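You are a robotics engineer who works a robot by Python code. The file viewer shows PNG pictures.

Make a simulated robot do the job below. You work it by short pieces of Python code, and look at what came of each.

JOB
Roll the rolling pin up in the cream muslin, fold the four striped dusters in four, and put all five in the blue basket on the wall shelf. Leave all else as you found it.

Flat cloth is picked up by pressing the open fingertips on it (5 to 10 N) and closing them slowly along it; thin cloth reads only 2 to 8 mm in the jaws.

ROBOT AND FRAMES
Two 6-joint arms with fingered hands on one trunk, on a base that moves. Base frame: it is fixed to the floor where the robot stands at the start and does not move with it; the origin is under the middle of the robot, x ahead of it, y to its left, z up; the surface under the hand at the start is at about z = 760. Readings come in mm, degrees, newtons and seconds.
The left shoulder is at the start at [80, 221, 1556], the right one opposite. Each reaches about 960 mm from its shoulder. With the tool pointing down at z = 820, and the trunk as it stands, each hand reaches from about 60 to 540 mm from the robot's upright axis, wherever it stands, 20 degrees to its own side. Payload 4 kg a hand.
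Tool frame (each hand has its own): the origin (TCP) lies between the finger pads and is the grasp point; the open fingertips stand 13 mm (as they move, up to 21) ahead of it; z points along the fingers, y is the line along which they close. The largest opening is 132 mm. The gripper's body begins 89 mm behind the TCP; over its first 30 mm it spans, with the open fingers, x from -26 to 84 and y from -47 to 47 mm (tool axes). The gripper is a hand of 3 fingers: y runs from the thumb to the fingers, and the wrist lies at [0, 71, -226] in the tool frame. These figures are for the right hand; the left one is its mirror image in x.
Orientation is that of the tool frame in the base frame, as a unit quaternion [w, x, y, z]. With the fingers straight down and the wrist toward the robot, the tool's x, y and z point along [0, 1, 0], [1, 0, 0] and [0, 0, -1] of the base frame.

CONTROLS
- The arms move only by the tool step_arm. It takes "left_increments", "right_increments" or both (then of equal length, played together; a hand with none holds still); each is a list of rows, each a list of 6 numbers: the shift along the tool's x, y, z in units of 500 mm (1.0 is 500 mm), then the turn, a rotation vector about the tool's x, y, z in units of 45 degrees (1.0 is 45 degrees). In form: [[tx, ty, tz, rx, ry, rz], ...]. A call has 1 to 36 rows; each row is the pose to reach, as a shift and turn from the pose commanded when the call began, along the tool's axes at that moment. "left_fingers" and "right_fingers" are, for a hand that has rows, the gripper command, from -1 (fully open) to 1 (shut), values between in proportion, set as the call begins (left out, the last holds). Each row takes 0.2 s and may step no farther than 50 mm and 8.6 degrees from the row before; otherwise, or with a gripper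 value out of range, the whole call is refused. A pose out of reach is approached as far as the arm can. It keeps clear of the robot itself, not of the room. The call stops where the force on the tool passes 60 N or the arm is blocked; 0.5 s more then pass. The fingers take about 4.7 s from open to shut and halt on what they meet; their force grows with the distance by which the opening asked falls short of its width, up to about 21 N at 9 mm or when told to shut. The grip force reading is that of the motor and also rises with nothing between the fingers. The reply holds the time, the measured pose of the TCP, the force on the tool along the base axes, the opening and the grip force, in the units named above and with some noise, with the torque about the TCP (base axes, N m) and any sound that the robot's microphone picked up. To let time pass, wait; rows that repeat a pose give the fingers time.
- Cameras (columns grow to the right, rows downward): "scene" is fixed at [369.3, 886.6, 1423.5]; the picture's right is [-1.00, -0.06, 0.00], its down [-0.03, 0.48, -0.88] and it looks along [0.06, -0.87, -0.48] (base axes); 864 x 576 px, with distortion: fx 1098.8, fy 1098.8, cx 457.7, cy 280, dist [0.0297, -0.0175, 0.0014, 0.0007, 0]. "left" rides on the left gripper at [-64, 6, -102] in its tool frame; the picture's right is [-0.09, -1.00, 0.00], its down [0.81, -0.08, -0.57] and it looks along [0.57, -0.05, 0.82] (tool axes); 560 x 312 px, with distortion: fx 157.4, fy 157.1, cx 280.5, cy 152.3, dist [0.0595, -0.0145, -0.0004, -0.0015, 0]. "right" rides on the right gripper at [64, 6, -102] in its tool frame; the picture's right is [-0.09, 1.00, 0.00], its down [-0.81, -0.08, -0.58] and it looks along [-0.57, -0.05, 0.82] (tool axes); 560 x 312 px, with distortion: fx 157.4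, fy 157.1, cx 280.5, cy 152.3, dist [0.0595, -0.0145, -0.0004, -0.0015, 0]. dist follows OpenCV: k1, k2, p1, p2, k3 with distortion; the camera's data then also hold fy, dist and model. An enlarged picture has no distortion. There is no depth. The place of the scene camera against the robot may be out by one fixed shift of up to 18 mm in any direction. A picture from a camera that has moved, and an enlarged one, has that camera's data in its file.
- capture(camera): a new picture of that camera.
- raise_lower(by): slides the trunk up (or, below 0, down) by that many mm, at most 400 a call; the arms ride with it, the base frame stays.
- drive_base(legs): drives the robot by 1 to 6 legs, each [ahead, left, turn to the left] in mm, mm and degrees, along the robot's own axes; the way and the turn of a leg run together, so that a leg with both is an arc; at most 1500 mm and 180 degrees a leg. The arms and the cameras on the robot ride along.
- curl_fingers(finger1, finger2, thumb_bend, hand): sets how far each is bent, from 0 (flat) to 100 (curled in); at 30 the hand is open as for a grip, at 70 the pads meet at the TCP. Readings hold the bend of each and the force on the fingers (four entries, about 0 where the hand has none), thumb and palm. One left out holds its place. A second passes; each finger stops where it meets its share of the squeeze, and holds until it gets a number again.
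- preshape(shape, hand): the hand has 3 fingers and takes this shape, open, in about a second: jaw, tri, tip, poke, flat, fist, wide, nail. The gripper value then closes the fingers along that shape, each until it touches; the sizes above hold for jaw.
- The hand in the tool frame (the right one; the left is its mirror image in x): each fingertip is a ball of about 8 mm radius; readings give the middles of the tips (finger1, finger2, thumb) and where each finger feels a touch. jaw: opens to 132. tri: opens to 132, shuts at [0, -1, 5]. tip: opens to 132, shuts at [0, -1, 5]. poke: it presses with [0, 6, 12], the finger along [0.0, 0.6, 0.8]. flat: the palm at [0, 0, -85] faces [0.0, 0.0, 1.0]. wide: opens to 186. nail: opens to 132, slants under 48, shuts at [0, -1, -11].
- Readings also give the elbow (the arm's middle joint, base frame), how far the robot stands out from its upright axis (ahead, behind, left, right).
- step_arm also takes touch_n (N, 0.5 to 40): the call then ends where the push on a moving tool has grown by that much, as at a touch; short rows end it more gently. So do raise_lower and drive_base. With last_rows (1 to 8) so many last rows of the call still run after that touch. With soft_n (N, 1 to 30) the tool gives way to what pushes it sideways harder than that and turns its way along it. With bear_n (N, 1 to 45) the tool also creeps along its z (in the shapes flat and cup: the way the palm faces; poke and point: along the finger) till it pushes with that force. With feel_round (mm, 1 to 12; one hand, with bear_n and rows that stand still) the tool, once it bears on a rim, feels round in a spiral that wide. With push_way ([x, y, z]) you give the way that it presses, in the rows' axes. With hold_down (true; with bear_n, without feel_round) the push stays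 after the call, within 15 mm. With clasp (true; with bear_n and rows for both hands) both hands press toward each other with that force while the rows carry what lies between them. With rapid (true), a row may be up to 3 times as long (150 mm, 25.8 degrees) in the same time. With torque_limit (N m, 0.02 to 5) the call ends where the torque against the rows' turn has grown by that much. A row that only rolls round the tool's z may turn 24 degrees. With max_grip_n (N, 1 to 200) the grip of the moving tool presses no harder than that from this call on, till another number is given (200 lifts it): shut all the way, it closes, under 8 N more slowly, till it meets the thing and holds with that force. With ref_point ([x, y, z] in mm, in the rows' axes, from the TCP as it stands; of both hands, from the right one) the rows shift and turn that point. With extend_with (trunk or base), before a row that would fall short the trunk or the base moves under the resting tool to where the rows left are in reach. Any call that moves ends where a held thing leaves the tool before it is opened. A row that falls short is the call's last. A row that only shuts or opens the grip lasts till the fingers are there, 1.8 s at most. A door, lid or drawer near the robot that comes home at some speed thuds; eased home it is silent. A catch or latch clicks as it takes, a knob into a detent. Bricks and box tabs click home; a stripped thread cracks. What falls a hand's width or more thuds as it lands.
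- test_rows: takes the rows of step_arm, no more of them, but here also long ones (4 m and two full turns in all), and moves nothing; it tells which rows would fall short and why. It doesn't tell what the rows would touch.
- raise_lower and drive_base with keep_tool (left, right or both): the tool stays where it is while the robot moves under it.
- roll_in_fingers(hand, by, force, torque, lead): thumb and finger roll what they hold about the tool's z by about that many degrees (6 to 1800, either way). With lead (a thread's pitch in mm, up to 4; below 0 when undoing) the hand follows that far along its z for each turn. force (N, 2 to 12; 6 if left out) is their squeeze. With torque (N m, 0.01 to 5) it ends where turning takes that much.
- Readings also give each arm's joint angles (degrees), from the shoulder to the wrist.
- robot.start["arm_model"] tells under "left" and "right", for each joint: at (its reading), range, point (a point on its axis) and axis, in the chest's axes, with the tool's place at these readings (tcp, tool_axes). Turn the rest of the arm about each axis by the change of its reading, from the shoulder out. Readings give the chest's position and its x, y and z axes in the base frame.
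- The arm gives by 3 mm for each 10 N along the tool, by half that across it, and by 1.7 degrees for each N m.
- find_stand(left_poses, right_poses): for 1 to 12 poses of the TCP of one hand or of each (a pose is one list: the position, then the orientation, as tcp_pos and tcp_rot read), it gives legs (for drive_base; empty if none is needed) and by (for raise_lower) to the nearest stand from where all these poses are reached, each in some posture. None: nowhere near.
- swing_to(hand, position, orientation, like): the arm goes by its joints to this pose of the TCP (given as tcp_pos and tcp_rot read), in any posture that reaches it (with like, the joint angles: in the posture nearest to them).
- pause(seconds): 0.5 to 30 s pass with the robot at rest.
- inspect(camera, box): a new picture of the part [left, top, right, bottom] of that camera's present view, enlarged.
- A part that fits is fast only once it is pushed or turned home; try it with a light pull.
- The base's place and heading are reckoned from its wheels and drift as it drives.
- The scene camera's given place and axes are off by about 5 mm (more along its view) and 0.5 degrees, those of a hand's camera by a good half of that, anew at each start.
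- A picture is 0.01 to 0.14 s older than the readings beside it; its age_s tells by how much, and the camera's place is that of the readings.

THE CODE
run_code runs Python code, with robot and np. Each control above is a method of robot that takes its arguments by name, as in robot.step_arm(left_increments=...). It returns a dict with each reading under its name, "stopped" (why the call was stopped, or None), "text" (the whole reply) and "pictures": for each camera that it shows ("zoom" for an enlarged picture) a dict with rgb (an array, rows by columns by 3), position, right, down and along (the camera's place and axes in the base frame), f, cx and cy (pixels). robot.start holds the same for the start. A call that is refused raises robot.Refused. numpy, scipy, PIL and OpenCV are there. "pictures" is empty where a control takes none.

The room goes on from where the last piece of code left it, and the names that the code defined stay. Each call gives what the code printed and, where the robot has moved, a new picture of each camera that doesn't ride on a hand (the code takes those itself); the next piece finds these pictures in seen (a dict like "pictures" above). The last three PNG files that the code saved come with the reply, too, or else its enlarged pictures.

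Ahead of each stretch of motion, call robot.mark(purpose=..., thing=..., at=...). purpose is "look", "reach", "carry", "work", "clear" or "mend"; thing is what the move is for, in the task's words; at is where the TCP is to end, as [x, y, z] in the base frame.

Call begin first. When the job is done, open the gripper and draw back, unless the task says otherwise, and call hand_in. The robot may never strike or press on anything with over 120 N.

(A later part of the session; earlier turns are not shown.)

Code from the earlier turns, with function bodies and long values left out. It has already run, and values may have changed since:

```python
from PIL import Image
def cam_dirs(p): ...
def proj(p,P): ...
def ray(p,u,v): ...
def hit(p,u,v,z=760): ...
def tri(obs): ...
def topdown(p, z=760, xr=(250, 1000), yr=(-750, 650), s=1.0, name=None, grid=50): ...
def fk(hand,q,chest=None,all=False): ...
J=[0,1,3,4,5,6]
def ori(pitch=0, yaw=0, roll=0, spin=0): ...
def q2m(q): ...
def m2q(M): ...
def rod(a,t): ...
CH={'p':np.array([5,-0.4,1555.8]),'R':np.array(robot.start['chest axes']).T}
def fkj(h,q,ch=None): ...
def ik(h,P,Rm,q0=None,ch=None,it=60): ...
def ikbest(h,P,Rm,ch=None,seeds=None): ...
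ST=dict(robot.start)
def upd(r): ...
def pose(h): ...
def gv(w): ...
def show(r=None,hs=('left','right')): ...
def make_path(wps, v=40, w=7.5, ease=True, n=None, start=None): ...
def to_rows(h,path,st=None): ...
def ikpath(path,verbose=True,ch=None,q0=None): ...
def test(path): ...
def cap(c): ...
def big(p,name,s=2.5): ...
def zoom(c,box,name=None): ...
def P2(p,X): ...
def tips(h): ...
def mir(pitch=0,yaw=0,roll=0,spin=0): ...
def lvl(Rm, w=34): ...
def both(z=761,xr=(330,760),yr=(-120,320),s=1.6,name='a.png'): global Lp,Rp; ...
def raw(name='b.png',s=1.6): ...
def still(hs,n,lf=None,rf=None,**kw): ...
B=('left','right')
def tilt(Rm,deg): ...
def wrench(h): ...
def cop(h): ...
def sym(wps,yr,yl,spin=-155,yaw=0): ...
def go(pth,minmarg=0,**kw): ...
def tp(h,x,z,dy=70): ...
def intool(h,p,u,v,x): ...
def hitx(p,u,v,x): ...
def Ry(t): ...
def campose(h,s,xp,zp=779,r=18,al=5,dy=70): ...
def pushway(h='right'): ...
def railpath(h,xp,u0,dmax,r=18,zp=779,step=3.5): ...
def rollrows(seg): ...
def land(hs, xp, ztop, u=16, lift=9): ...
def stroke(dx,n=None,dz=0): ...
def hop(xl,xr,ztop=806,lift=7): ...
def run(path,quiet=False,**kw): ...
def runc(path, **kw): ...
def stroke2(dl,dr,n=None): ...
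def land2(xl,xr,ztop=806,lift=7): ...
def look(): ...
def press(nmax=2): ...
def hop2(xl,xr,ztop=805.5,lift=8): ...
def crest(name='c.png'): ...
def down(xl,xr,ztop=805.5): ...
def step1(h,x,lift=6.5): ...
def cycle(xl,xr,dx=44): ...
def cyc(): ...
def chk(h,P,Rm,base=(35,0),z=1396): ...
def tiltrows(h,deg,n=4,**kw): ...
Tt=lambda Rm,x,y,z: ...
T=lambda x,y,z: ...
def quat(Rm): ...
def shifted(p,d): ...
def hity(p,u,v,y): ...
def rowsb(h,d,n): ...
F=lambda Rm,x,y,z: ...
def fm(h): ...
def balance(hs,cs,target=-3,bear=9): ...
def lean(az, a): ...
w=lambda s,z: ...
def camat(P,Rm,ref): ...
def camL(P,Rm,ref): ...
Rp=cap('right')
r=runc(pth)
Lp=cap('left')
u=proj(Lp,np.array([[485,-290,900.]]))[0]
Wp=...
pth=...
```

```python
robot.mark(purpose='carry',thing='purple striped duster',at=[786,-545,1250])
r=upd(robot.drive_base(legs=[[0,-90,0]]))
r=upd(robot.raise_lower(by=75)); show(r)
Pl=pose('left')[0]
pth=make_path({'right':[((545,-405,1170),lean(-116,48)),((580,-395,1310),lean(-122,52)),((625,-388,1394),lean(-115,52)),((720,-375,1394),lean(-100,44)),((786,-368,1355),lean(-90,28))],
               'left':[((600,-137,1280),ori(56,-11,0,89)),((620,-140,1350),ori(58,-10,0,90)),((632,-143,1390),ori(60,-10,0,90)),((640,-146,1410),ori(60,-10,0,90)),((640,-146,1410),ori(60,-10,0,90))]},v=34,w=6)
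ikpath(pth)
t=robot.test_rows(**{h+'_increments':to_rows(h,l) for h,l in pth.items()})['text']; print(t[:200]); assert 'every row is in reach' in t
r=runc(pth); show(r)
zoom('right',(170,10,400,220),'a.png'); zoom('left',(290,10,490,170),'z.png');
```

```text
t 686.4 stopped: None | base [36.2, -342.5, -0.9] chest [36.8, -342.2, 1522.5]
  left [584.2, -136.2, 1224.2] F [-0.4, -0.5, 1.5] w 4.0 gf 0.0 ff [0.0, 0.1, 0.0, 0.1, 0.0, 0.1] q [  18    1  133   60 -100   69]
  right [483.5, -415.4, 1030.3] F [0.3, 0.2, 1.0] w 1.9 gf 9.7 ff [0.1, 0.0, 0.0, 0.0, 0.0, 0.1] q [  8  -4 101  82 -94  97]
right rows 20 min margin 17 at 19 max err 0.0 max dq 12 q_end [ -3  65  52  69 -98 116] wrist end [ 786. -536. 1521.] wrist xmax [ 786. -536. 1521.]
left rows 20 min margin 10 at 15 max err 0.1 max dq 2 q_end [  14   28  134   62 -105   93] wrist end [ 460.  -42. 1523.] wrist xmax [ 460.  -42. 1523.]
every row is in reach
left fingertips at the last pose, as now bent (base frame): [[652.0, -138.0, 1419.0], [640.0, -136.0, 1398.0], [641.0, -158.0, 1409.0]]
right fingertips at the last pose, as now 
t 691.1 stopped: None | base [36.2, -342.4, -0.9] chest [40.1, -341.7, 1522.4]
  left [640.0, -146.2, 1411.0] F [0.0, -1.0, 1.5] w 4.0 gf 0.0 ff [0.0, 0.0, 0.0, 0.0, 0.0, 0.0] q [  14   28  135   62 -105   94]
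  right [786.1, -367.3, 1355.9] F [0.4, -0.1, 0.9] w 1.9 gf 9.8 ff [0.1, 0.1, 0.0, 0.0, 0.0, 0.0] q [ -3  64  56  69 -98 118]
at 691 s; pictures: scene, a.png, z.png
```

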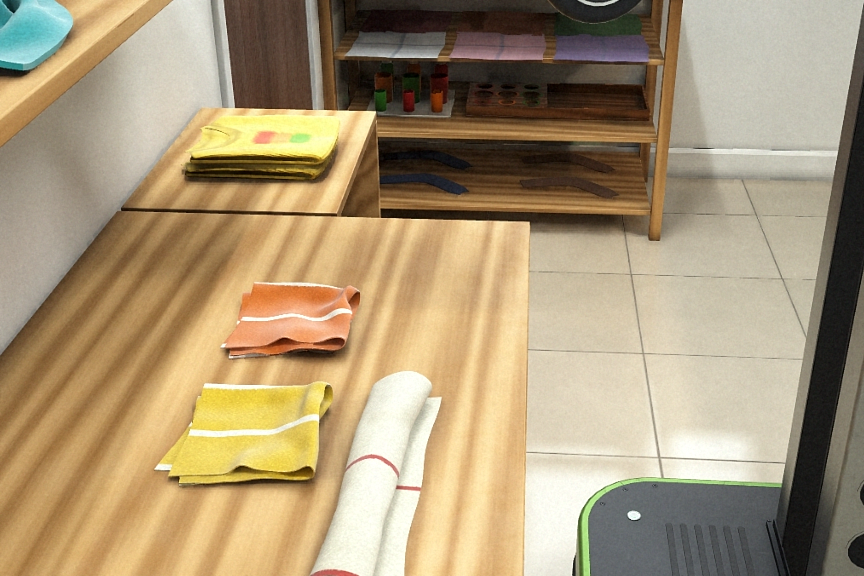

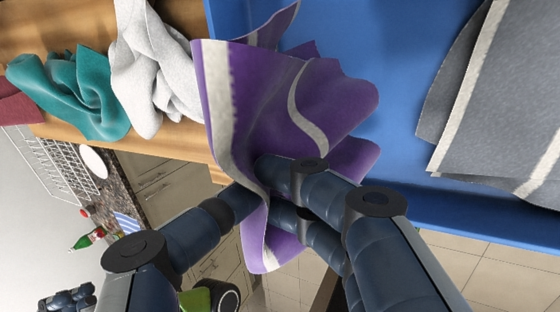

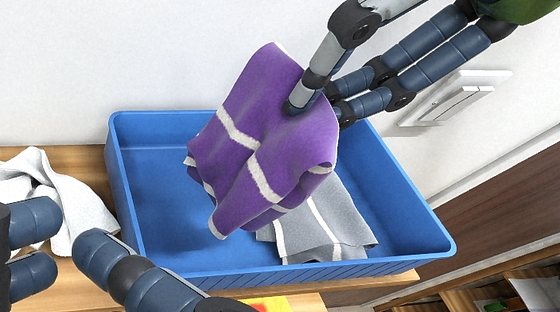

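```python
pth=make_path({'right':[((784,-330,1335),lean(-90,44)),((784,-348,1304),lean(-90,46)),((784,-410,1291),lean(-90,46)),((784,-470,1279),lean(-90,44)),((784,-518,1262),lean(-90,38)),((784,-544,1249),lean(-90,31))]},v=16,w=5)
ikpath(pth)
r=runc(pth); show(r,['right'])
zoom('right',(170,0,400,200),'a.png'); Lp=cap('left'); uv=proj(Lp,np.array([[785,-480,1215.]]))[0]; zoom('left',(uv[0]-63,uv[1]-35,uv[0]+63,uv[1]+35),'z.png');
```

```text
right rows 21 min margin 9 at 20 max err 0.1 max dq 5 q_end [  12   61   40   73 -106   97] wrist end [ 784. -721. 1406.] wrist xmax [ 785. -533. 1516.]
t 697.1 stopped: None | base [36.2, -342.4, -0.9] chest [40.2, -342.5, 1522.4]
  right [784.8, -544.4, 1248.6] F [0.6, 0.6, 0.9] w 1.9 gf 9.3 ff [0.0, 0.1, 0.0, 0.1, 0.0, 0.0] q [  12   60   43   74 -106   98]
at 697 s; pictures: scene, a.png, z.png
```

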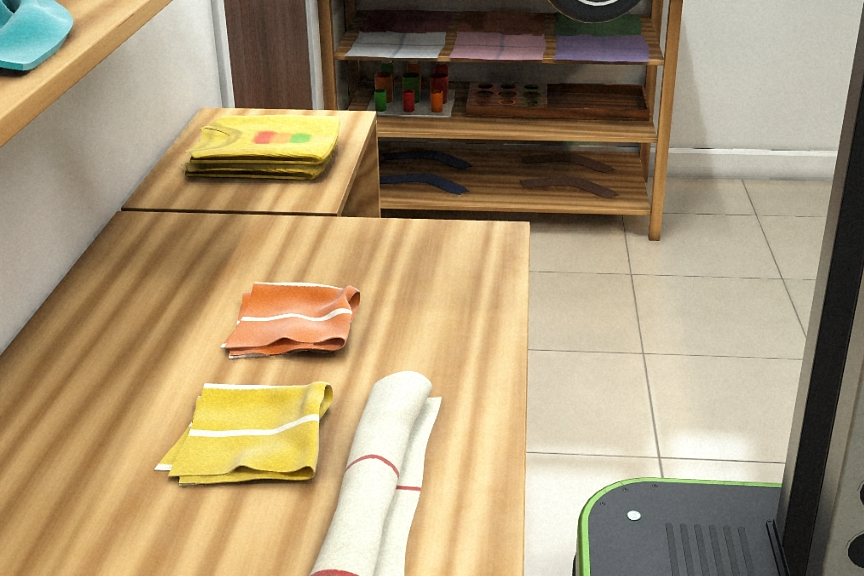

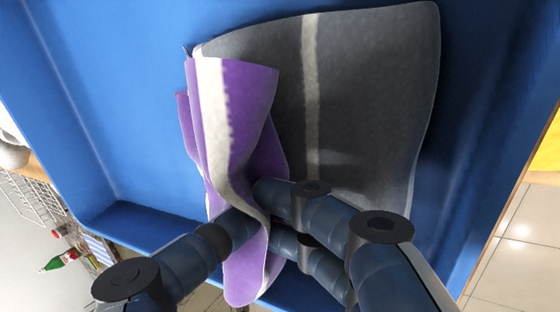

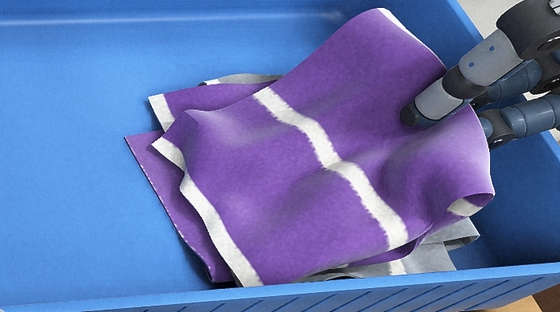

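```python
robot.mark(purpose='clear',thing='purple striped duster',at=[760,-540,1330])
r=still(['right'],3,rf=24)
pth=make_path({'right':[((785,-565,1268),lean(-90,32)),((758,-545,1335),lean(-96,36))]},v=[14,28],w=6)
ikpath(pth)
r=runc(pth); show(r,['right'])
Lp=cap('left'); Rp=cap('right'); big(Rp,'b.png')
zoom('left',(uv[0]-63,uv[1]-35,uv[0]+63,uv[1]+35),'z.png'); topdown(Rp,1210,(680,960),(-660,-340),2.6,'a.png');
```

```text
t 698.4 stopped: None | base [36.2, -342.4, -0.9] chest [40.2, -342.5, 1522.4]
  right [784.7, -544.3, 1248.5] F [0.2, 0.5, 1.0] w 22.8 gf 0.1 ff [0.0, 0.0, 0.1, 0.0, 0.0, 0.1] q [  12   60   43   74 -106   98]
right rows 7 min margin 8 at 2 max err 0.1 max dq 10 q_end [  14   56   63   82 -105  117] wrist end [ 738. -734. 1476.] wrist xmax [ 785. -744. 1420.]
t 700.3 stopped: None | base [36.2, -342.4, -0.9] chest [40.0, -342.4, 1522.4]
  right [757.2, -544.8, 1335.7] F [0.7, 0.0, 1.0] w 22.8 gf 0.1 ff [0.0, 0.0, 0.1, 0.0, 0.0, 0.1] q [  14   55   65   82 -105  118]
at 700 s; pictures: scene, b.png, z.png, a.png
```

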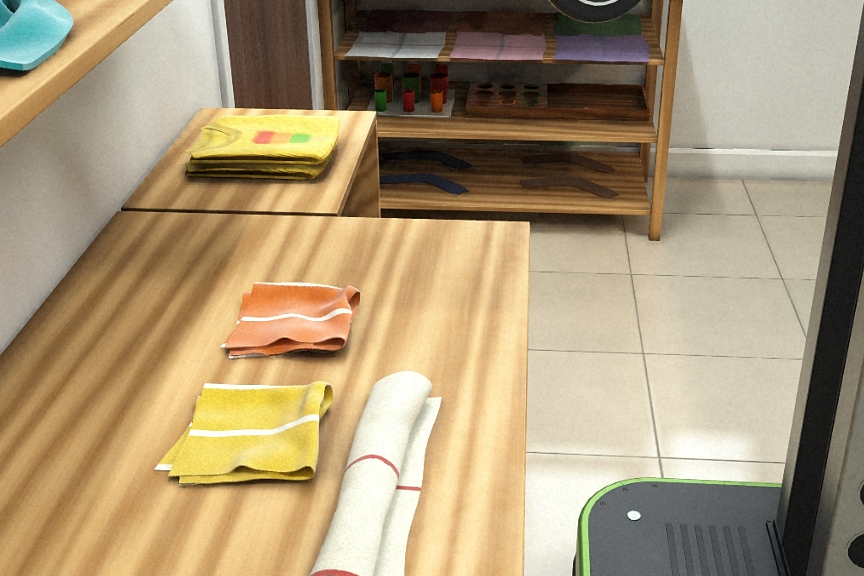

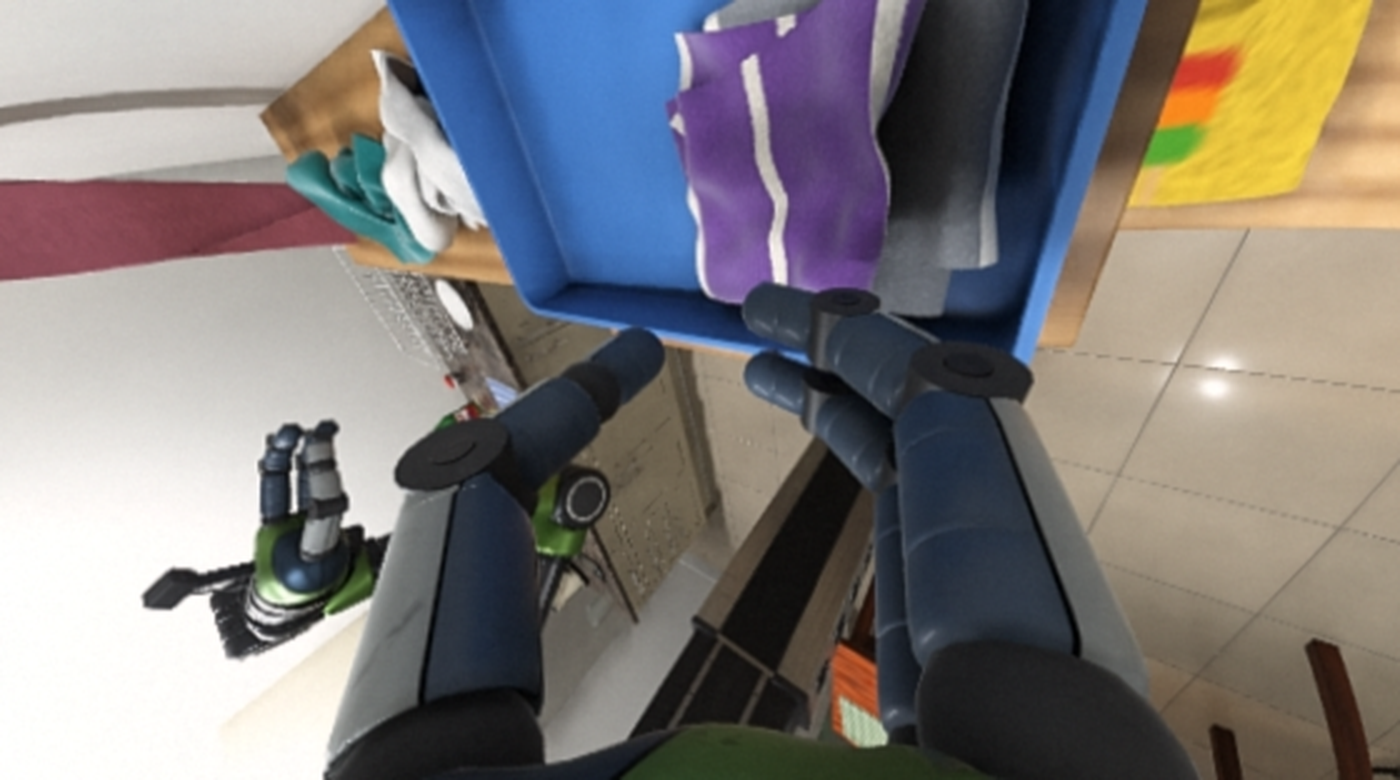

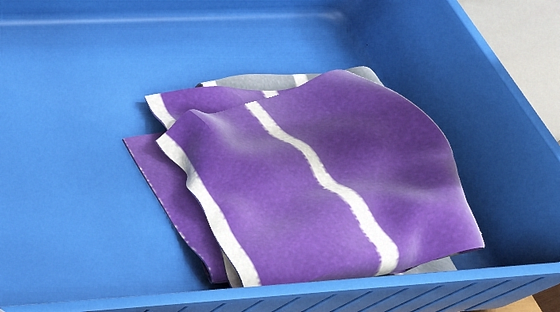

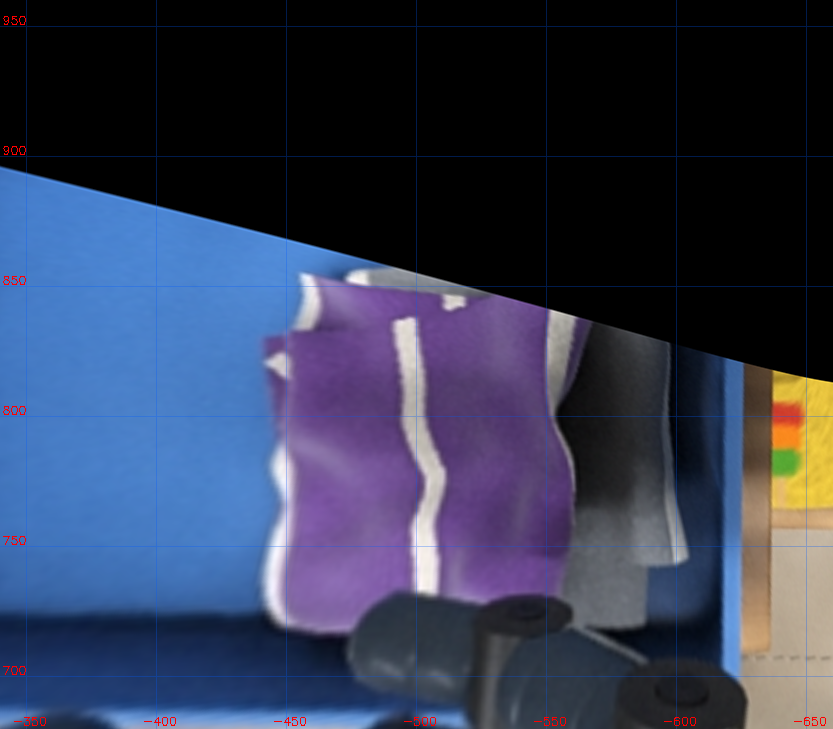

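```python
pl=zoom('left',(uv[0]-63,uv[1]-35,uv[0]+63,uv[1]+35))
pr=zoom('right',(255,0,425,135))
im=np.clip((pr['rgb']/255.)**0.6*255,0,255).astype(np.uint8); Image.fromarray(im).resize((1120,624),Image.LANCZOS).save('z.png')
print('midstripe far',tri([(pl,252,104),(Rp,750/2.5,55/2.5)]))
print('L2 corner',tri([(pl,146,96),(Rp,676/2.5,33/2.5)]))
print('bottom corner',tri([(pl,123,139),(Rp,667/2.5,101/2.5)]))
print('L1 corner',tri([(pl,155,142),(Rp,669/2.5,119/2.5)]))
print('grey corner',tri([(pl,200,83),(Rp,704/2.5,25/2.5)]))
for z in (1220,1235,1250): print(z,np.round(hit(pl,445,135,z)),np.round(hit(pl,484,245,z)),np.round(hit(pl,335,70,z)),'| R',np.round(hit(Rp,886/2.5,190/2.5,z)),np.round(hit(Rp,875/2.5,280/2.5,z)))
```

```text
midstripe far (array([ 837.79202537, -492.14645831, 1200.84754565]), [1.1136645917581165, 1.113664591758059])
L2 corner (array([ 858.87653558, -439.219434  , 1186.68632747]), [0.2995109821437053, 0.2995109821432666])
bottom corner (array([ 832.43462309, -418.12863107, 1179.50306189]), [0.2578473935942544, 0.2578473935940734])
L1 corner (array([ 821.78702967, -427.62780237, 1191.14725829]), [1.523175291882515, 1.523175291882382])
grey corner (array([ 855.61692247, -466.51016274, 1199.35415638]), [0.22623186112808205, 0.22623186112852284])
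1220 [ 792. -580. 1220.] [ 721. -561. 1220.] [ 843. -535. 1220.] | R [ 779. -562. 1220.] [ 740. -560. 1220.]
1235 [ 781. -557. 1235.] [ 714. -539. 1235.] [ 830. -514. 1235.] | R [ 782. -566. 1235.] [ 745. -565. 1235.]
1250 [ 771. -534. 1250.] [ 707. -518. 1250.] [ 817. -494. 1250.] | R [ 784. -571. 1250.] [ 751. -569. 1250.]
at 700 s; pictures: z.png
```

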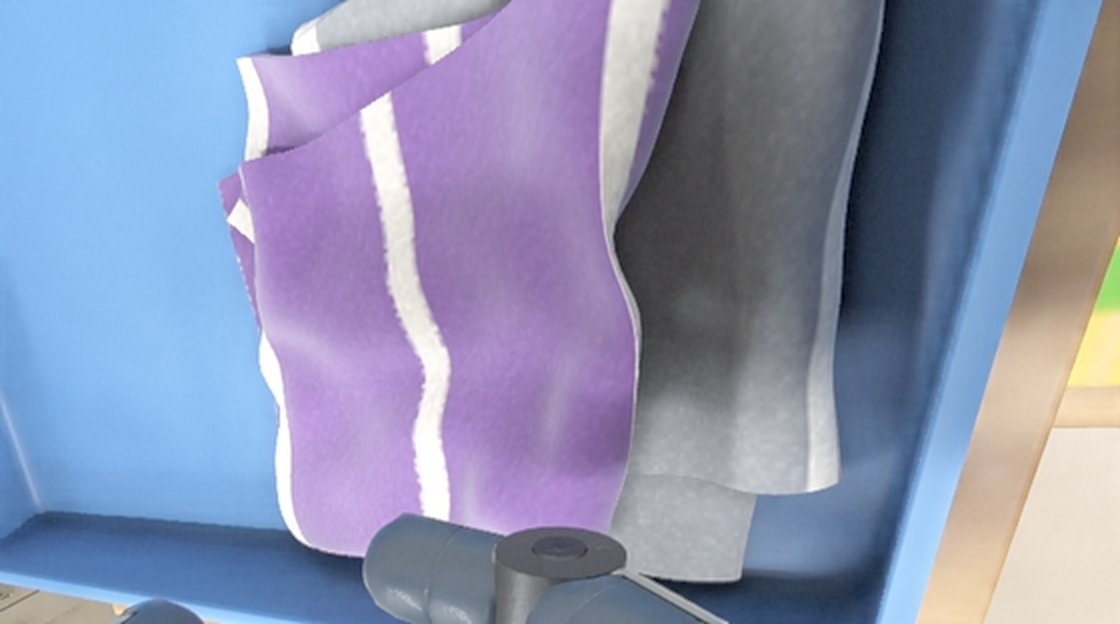

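```python
robot.mark(purpose='reach',thing='orange striped duster',at=[630,-255,845])
pth=make_path({'right':[((635,-505,1315),lean(-112,45)),((580,-430,1190),lean(-112,40)),((590,-330,1030),lean(-100,16)),((628,-258,955),lean(-90,0))]},v=45,w=7)
ikpath(pth)
r=go(pth,rf=45,quiet=True)
r=upd(robot.raise_lower(by=-110)); show(r)
Rp=cap('right'); big(Rp,'b.png'); topdown(Rp,772,(500,760),(-350,-70),3,'a.png'); zoom('scene',(200,260,380,380),'z.png');
```

```text
right rows 16 min margin 11 at 0 max err 0.1 max dq 15 q_end [-25  31  59  37 -74 109] wrist end [ 628. -329. 1181.] wrist xmax [ 715. -732. 1473.]
t 706.9 stopped: None | base [36.2, -342.4, -0.9] chest [39.5, -341.0, 1412.7]
  left [640.9, -145.9, 1301.1] F [-0.5, -1.3, 1.9] w 4.0 gf 0.1 ff [0.0, 0.0, 0.0, 0.0, 0.0, 0.0] q [  14   28  135   62 -105   94]
  right [632.4, -258.8, 844.7] F [0.0, 0.0, 0.0] w 43.9 gf 0.0 ff [0.0, 0.0, 0.1, 0.0, 0.0, 0.0] q [-25  31  59  37 -74 109]
at 707 s; pictures: scene, b.png, a.png, z.png
```

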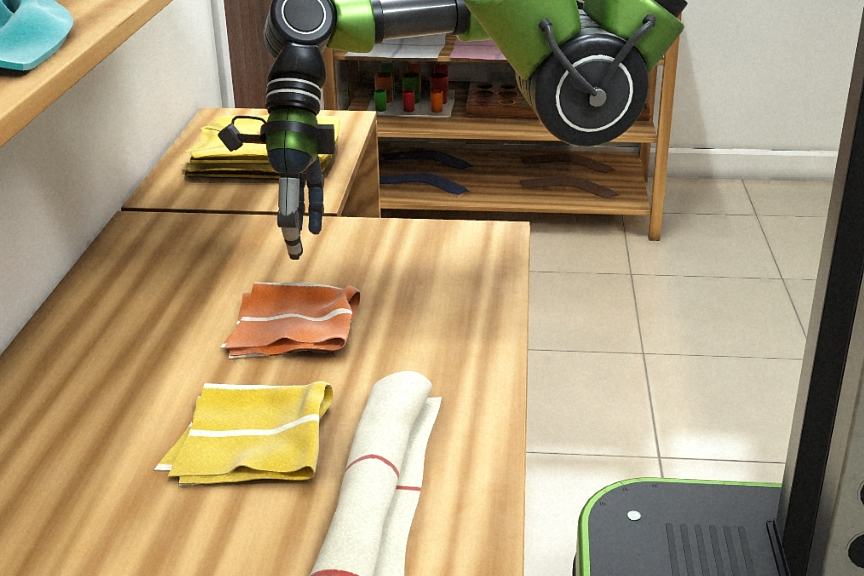

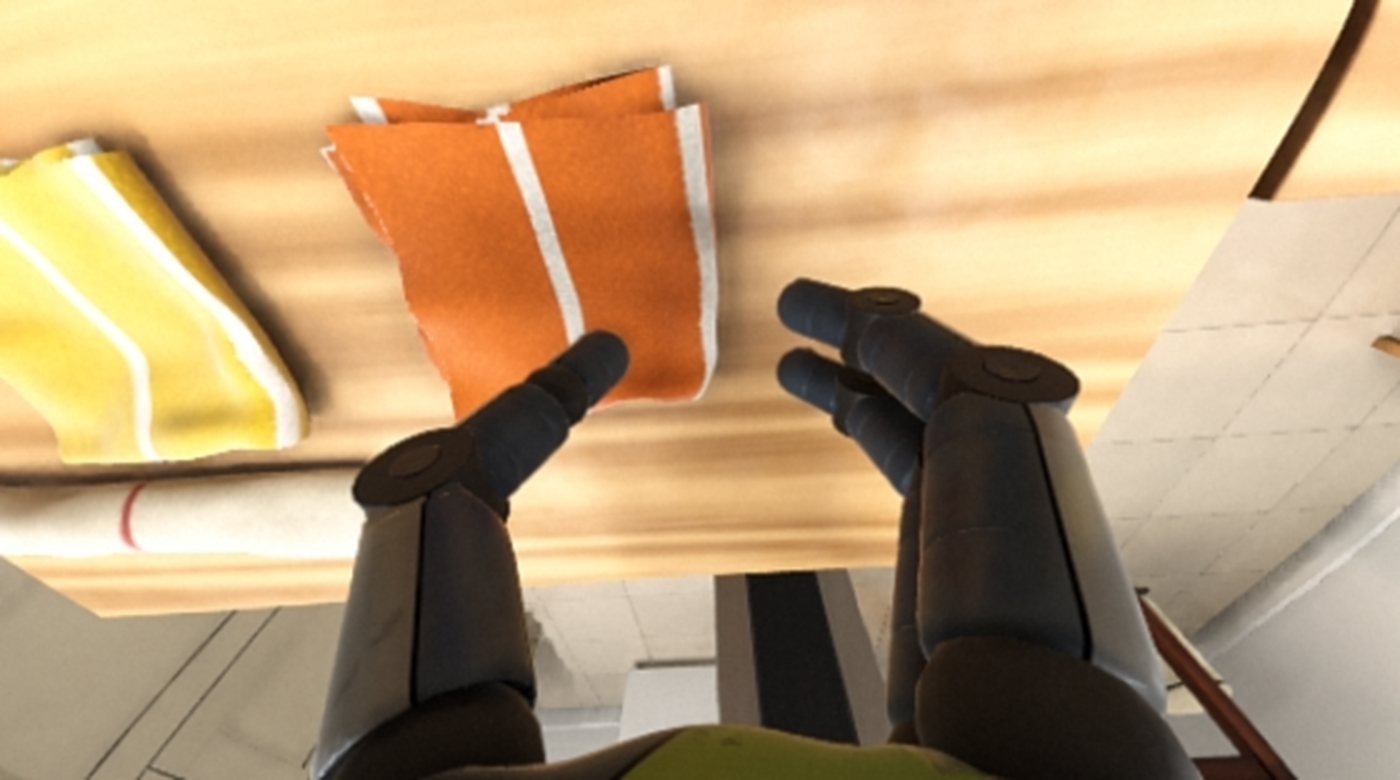

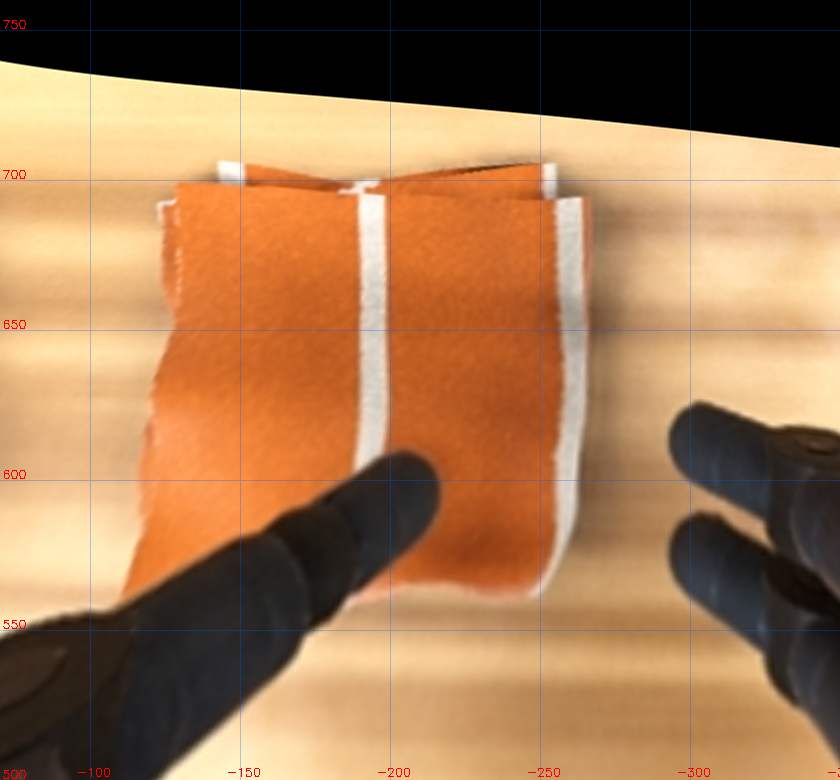

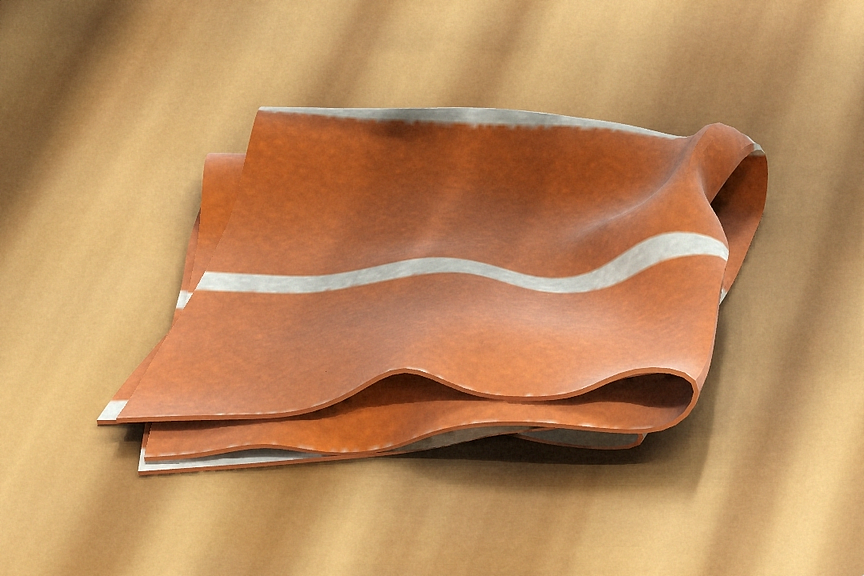

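```python
RO=tilt(lean(-92,0),1.6)
robot.mark(purpose='reach',thing='orange striped duster',at=[631,-247,775])
pth=make_path({'right':[((631,-248,808),RO),((631,-247,779.5),RO)]},v=20); ikpath(pth)
r=go(pth,quiet=True)
print(ST['right_ft_force'])
Z0={h:wrench(h) for h in B}
r=still(['right'],5,bear_n=8)
print(cop('right'),tips('right').round(1))
Rp=cap('right'); big(Rp,'b.png')
```

```text
right rows 6 min margin 37 at 5 max err 0.0 max dq 5 q_end [-26  36  39  43 -61 100] wrist end [ 628. -324. 1003.] wrist xmax [ 630. -328. 1065.]
[-0.1, 0.1, 0.3]
t 709.8 stopped: None | base [36.2, -342.5, -0.9] chest [37.5, -341.4, 1412.9]
  right [631.1, -246.3, 775.5] F [-2.4, -1.1, 8.8] w 44.9 gf 0.1 ff [1.5, 3.0, 0.0, 0.0, 0.1, 0.1] q [-26  36  38  43 -60  99]
{'f': array([-2.3,  1.1, -8.5]), 'm': array([ 0.009, -0.041, -0.009]), 'y': np.float64(-2.6), 'x': np.float64(-1.3)} [[ 642.2 -276.6  769.8]
 [ 618.  -276.5  768.9]
 [ 631.9 -215.6  771.8]]
at 710 s; pictures: scene, b.png
```

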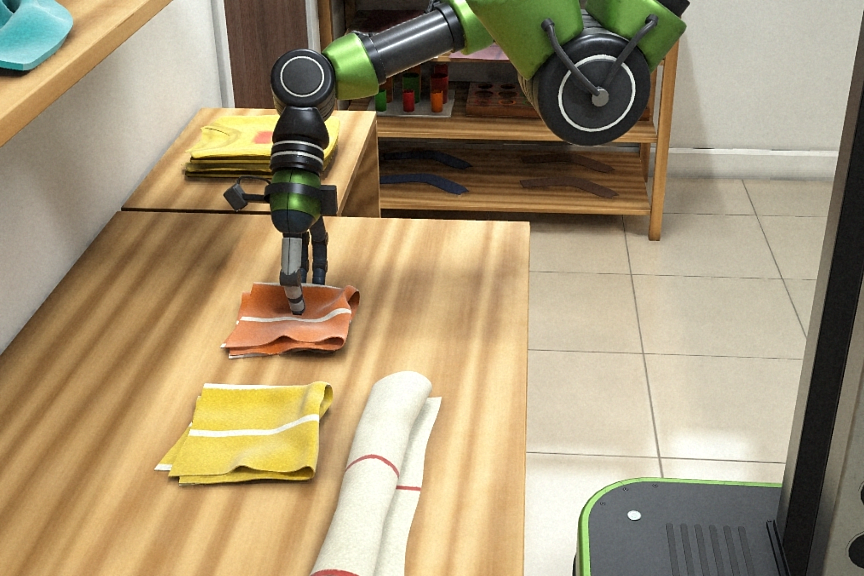

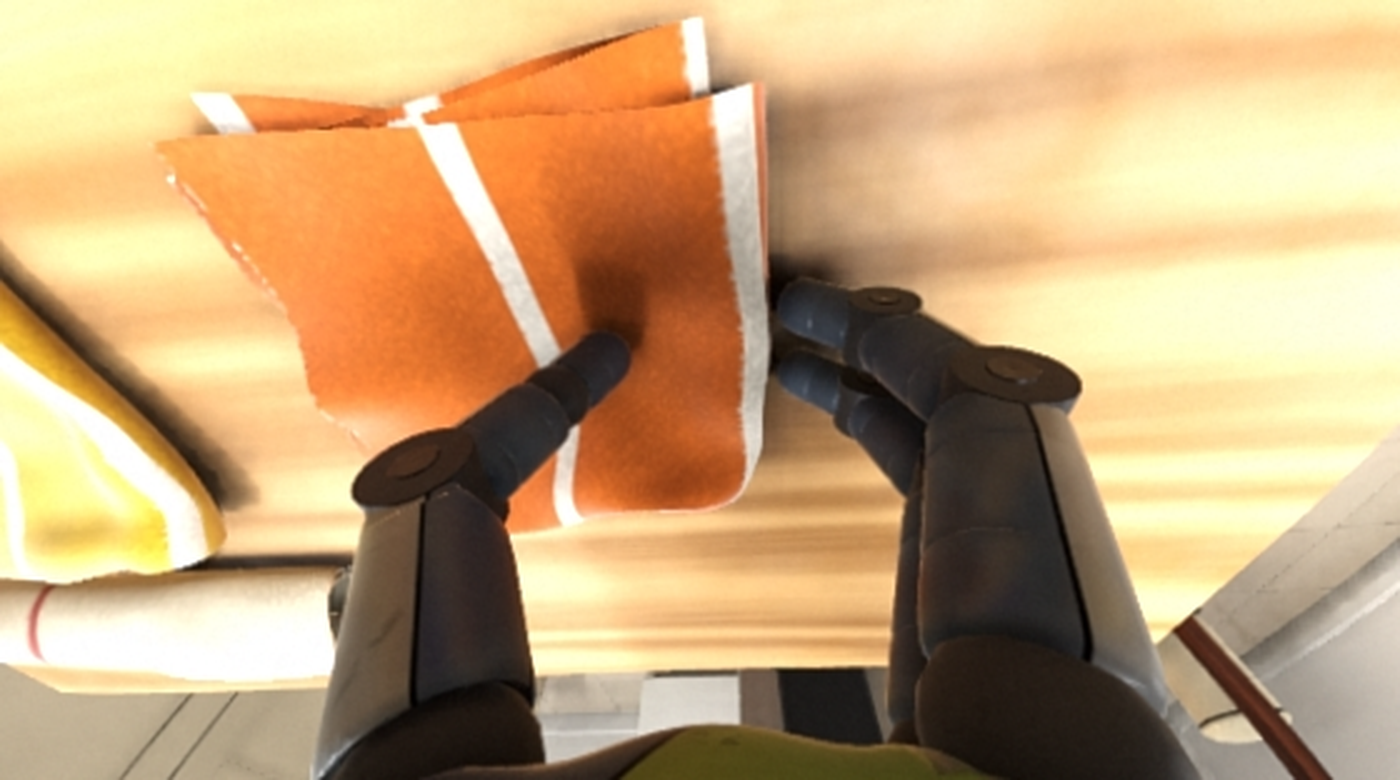

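```python
r=still(['right'],9,rf=0,bear_n=8,max_grip_n=10)
Rp=cap('right'); big(Rp,'a.png')
assert ST['right_gripper_width']<14
robot.mark(purpose='carry',thing='orange striped duster',at=[610,-265,930])
P,Rm=pose('right')
pth=make_path({'right':[(P+[0,0,3],Rm),((631,-246,792),lean(-92,7)),((628,-248,840),lean(-93,28)),((610,-262,930),lean(-97,44))]},v=[1.5,10,18,25],w=7)
ikpath(pth)
r=runc(pth); show(r,['right'])
zoom('right',(190,0,390,220),'b.png'); zoom('scene',(190,120,430,300),'z.png');
```

```text
t 714.2 stopped: None | base [36.2, -342.5, -0.9] chest [38.0, -340.9, 1412.9]
  right [631.7, -245.7, 774.3] F [0.0, 1.4, 8.0] w 9.4 gf 10.2 ff [0.0, 0.0, 0.1, 0.0, 0.1, 0.0] q [-26  36  38  43 -60  99]
right rows 13 min margin 33 at 0 max err 0.0 max dq 7 q_end [-12  16  77  83 -72  95] wrist end [ 585. -468. 1043.] wrist xmax [ 629. -324.  998.]
t 717.4 stopped: None | base [36.2, -342.4, -0.9] chest [38.5, -341.5, 1412.8]
  right [608.7, -262.3, 926.9] F [0.8, 0.5, 1.3] w 5.0 gf 9.5 ff [0.1, 0.0, 0.0, 0.0, 0.0, 0.0] q [-12  15  78  82 -72  96]
at 718 s; pictures: scene, a.png, b.png, z.png
```

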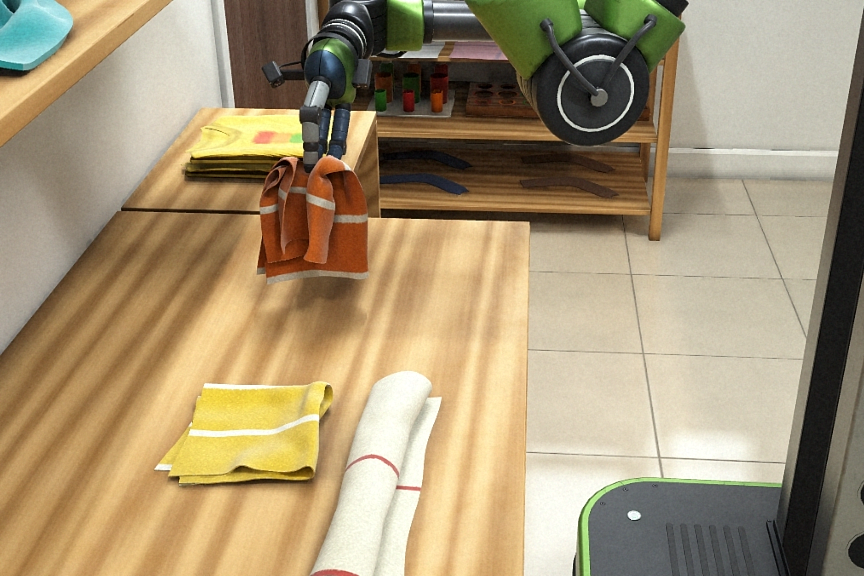

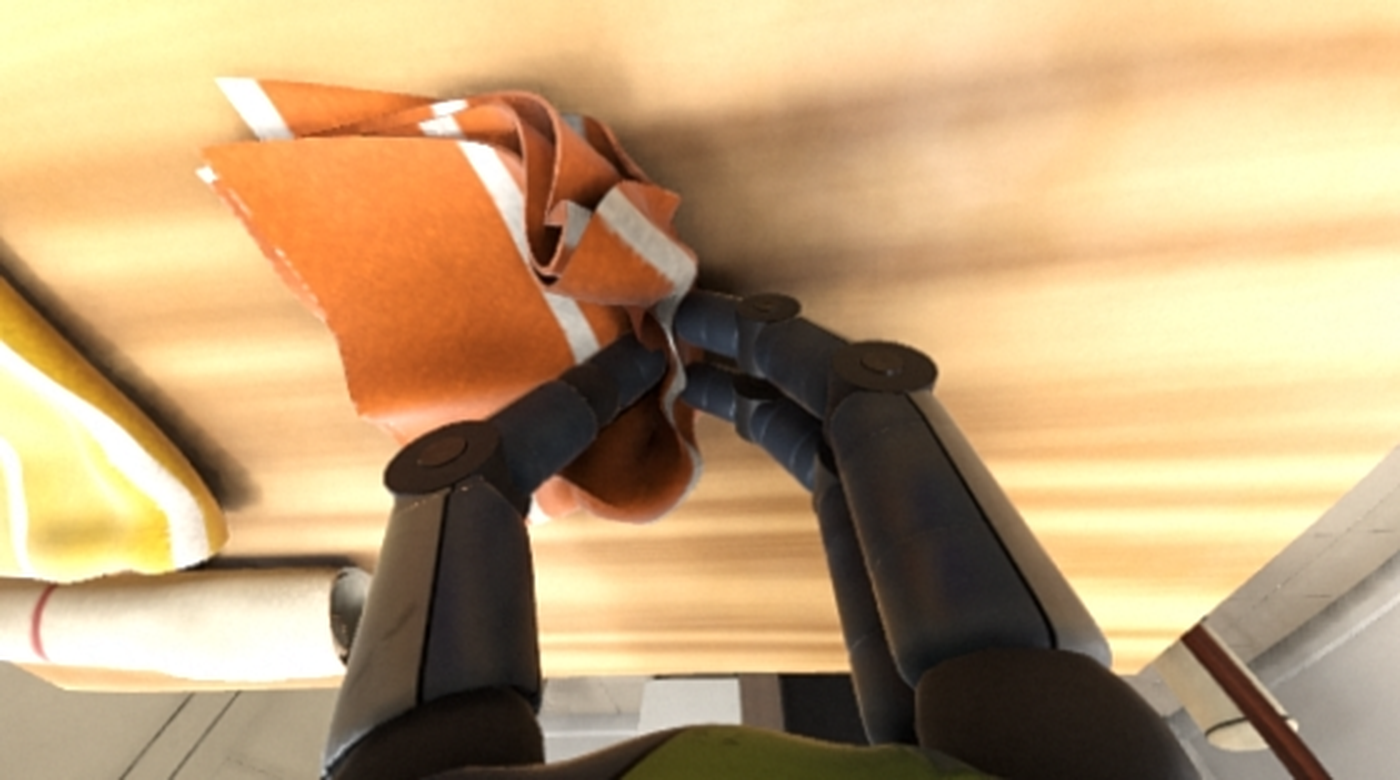

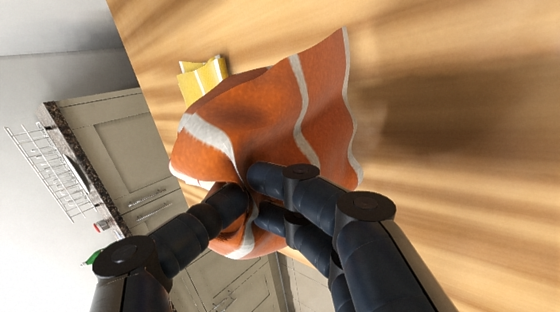

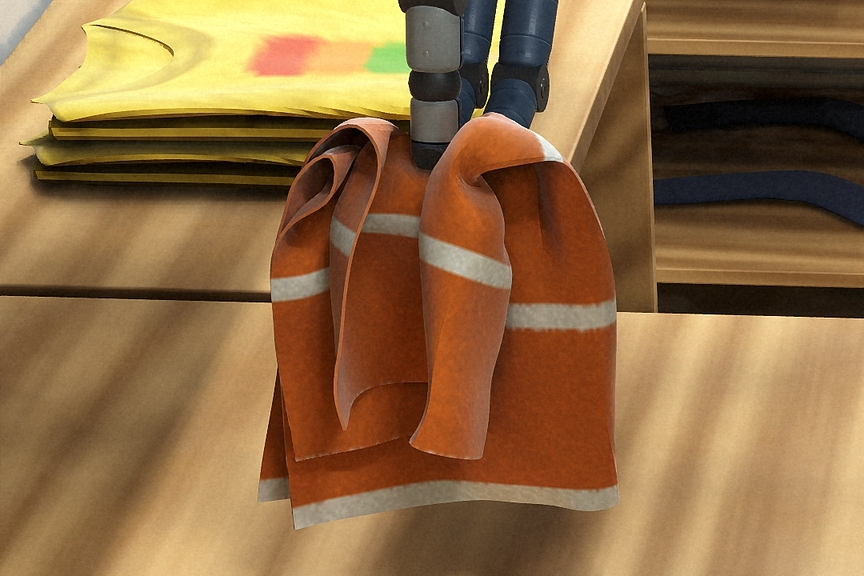

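```python
robot.mark(purpose='mend',thing='orange striped duster',at=[530,-380,795])
pth=make_path({'right':[((560,-250,915),lean(-95,50)),((540,-262,880),lean(-92,52)),((532,-308,838),lean(-90,50)),((530,-355,808),lean(-90,44)),((530,-380,793),lean(-90,40))]},v=[22,18,16,16,14],w=6)
ikpath(pth)
r=go(pth)
zoom('scene',(300,180,480,300),'a.png')
r=still(['right'],4,rf=30)
zoom('scene',(300,180,480,300),'z.png'); zoom('right',(170,0,390,220),'b.png');
```

```text
right rows 17 min margin 26 at 16 max err 0.1 max dq 3 q_end [  1  10  64  80 -89  74] wrist end [ 530. -579.  920.] wrist xmax [ 576. -466. 1038.]
t 721.5 stopped: None | base [36.2, -342.4, -0.9] chest [38.4, -341.9, 1412.8]
  right [530.2, -380.3, 793.0] F [0.6, 0.6, 1.5] w 4.8 gf 9.8 ff [0.1, 0.0, 0.0, 0.1, 0.1, 0.0] q [  1   9  65  80 -89  74]
t 723.4 stopped: None | base [36.2, -342.4, -0.9] chest [38.3, -341.9, 1412.8]
  right [530.3, -380.4, 793.0] F [0.0, 0.2, 1.0] w 31.3 gf 0.0 ff [0.1, 0.0, 0.0, 0.0, 0.0, 0.0] q [  1   9  65  80 -89  74]
at 723 s; pictures: scene, a.png, z.png, b.png
```

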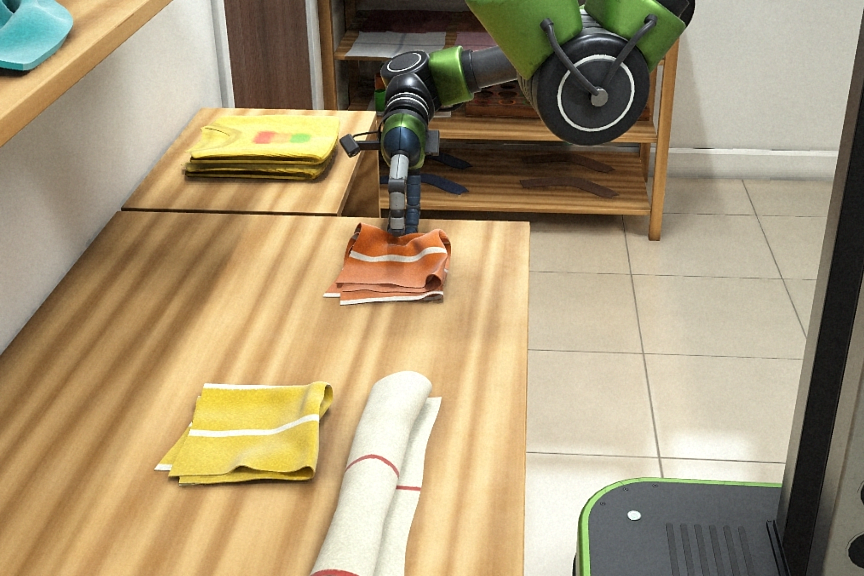

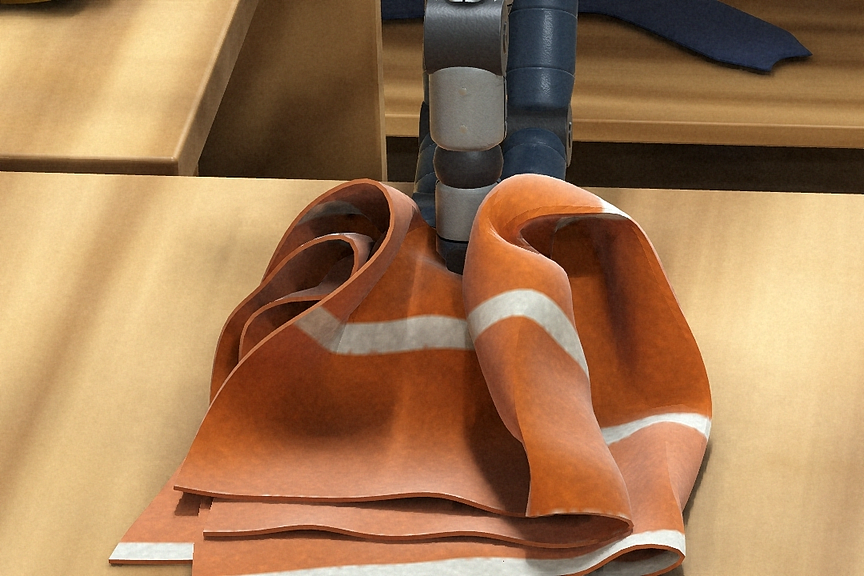

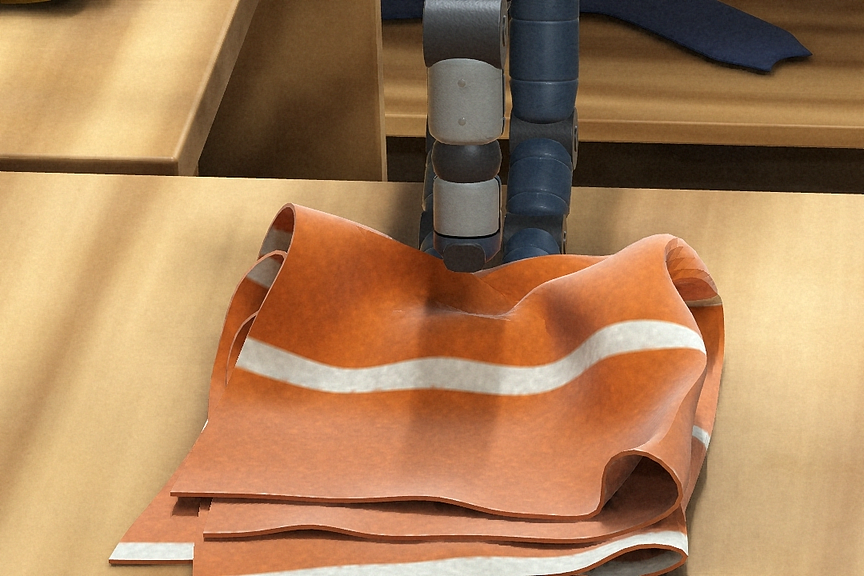

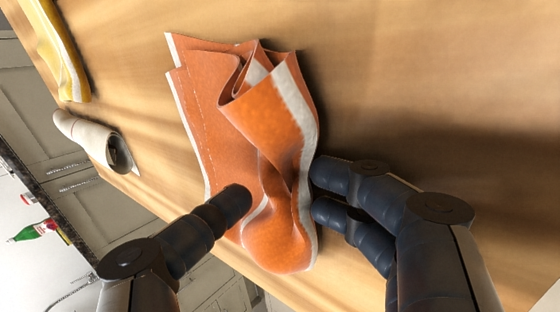

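```python
Rp=cap('right'); topdown(Rp,765,(420,660),(-440,-200),3.5,'a.png'); pzD=zoom('scene',(310,205,470,312),'z.png')
zoom('right',(215,10,345,130),'b.png'); print(tips('right').round(1))
```

```text
[[ 543.1 -394.9  774.5]
 [ 518.5 -395.2  774.6]
 [ 530.8 -360.1  806.6]]
at 723 s; pictures: a.png, z.png, b.png
```

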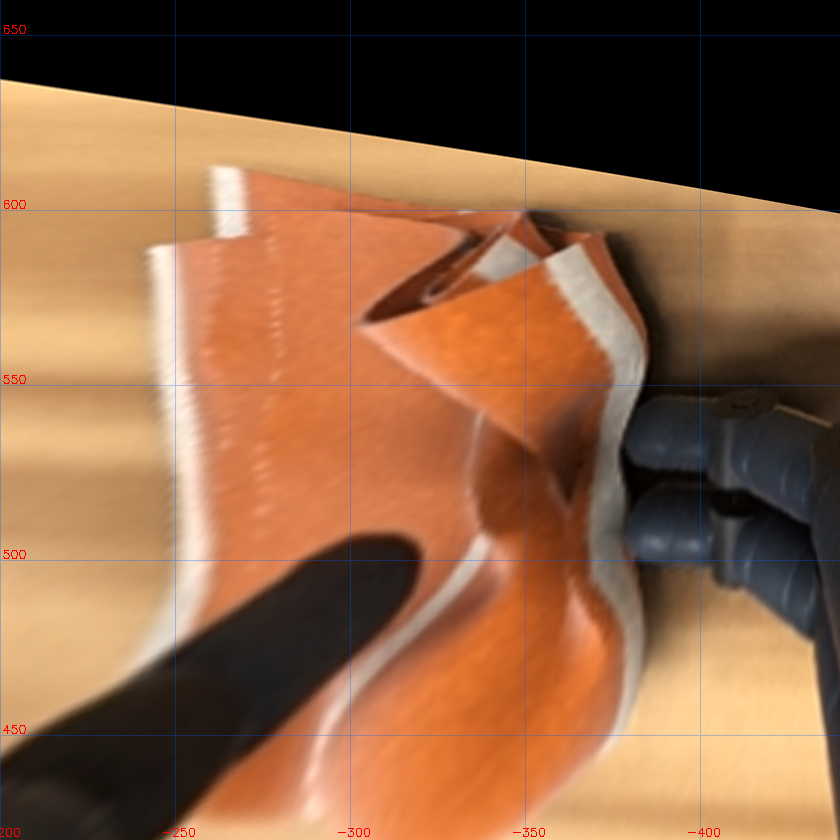

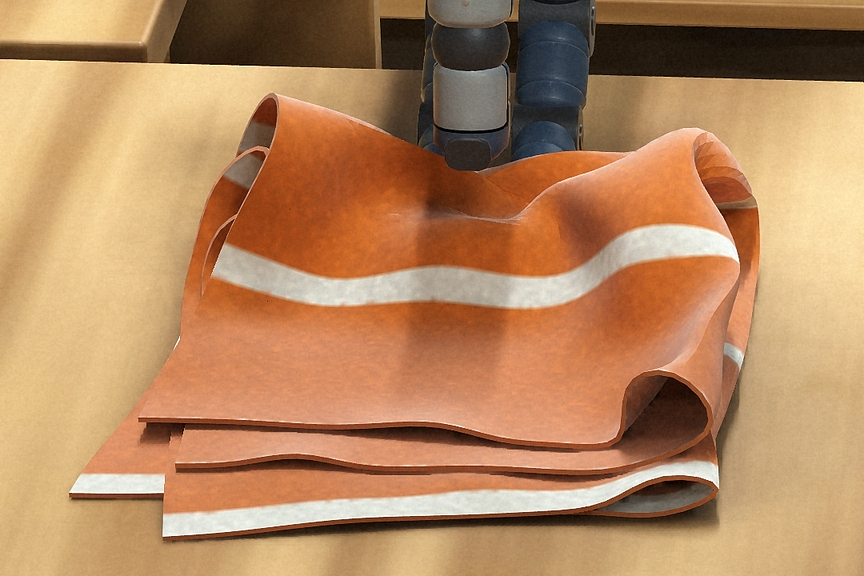

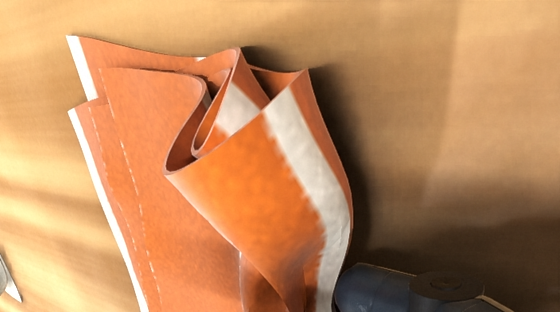

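```python
P,Rm=pose('right')
robot.mark(purpose='reach',thing='orange striped duster',at=[530,-377,789])
Rs=lean(-90,43)
r=run(make_path({'right':[(P+[0,1,-3.5],Rs),(P+[0,6,-3.5],Rs)]},v=4,ease=False),quiet=True); print(tips('right').round(1),ST['right_ft_force'])
r=still(['right'],6,rf=0,max_grip_n=6)
zoom('scene',(310,205,470,312),'a.png'); zoom('right',(170,0,390,220),'b.png')
robot.mark(purpose='carry',thing='orange striped duster',at=[535,-345,925])
pth=make_path({'right':[((531,-368,825),lean(-90,48)),((535,-345,925),lean(-93,50))]},v=[14,25],w=7)
ikpath(pth)
r=runc(pth); show(r,['right'])
zoom('scene',(280,110,520,290),'z.png');
```

```text
[[ 542.9 -388.   769.9]
 [ 518.3 -388.3  770. ]
 [ 530.6 -354.8  803.7]] [0.3, -0.4, 1.8]
t 727.6 stopped: None | base [36.2, -342.4, -0.9] chest [38.3, -341.9, 1412.8]
  right [529.9, -374.4, 789.2] F [0.4, -0.1, 1.1] w 0.0 gf 6.1 ff [0.0, 0.0, 0.0, 0.1, 0.0, 0.0] q [  1  10  62  83 -90  72]
right rows 9 min margin 23 at 3 max err 0.0 max dq 5 q_end [ -1   5  87  90 -87  92] wrist end [ 524. -563. 1016.] wrist xmax [ 530. -583.  917.]
t 730.0 stopped: None | base [36.2, -342.4, -0.9] chest [38.3, -341.9, 1412.8]
  right [535.5, -345.1, 925.0] F [0.1, 0.0, 1.5] w 0.0 gf 6.1 ff [0.0, 0.0, 0.1, 0.1, 0.0, 0.0] q [ -1   5  88  90 -87  92]
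at 730 s; pictures: scene, a.png, b.png, z.png
```

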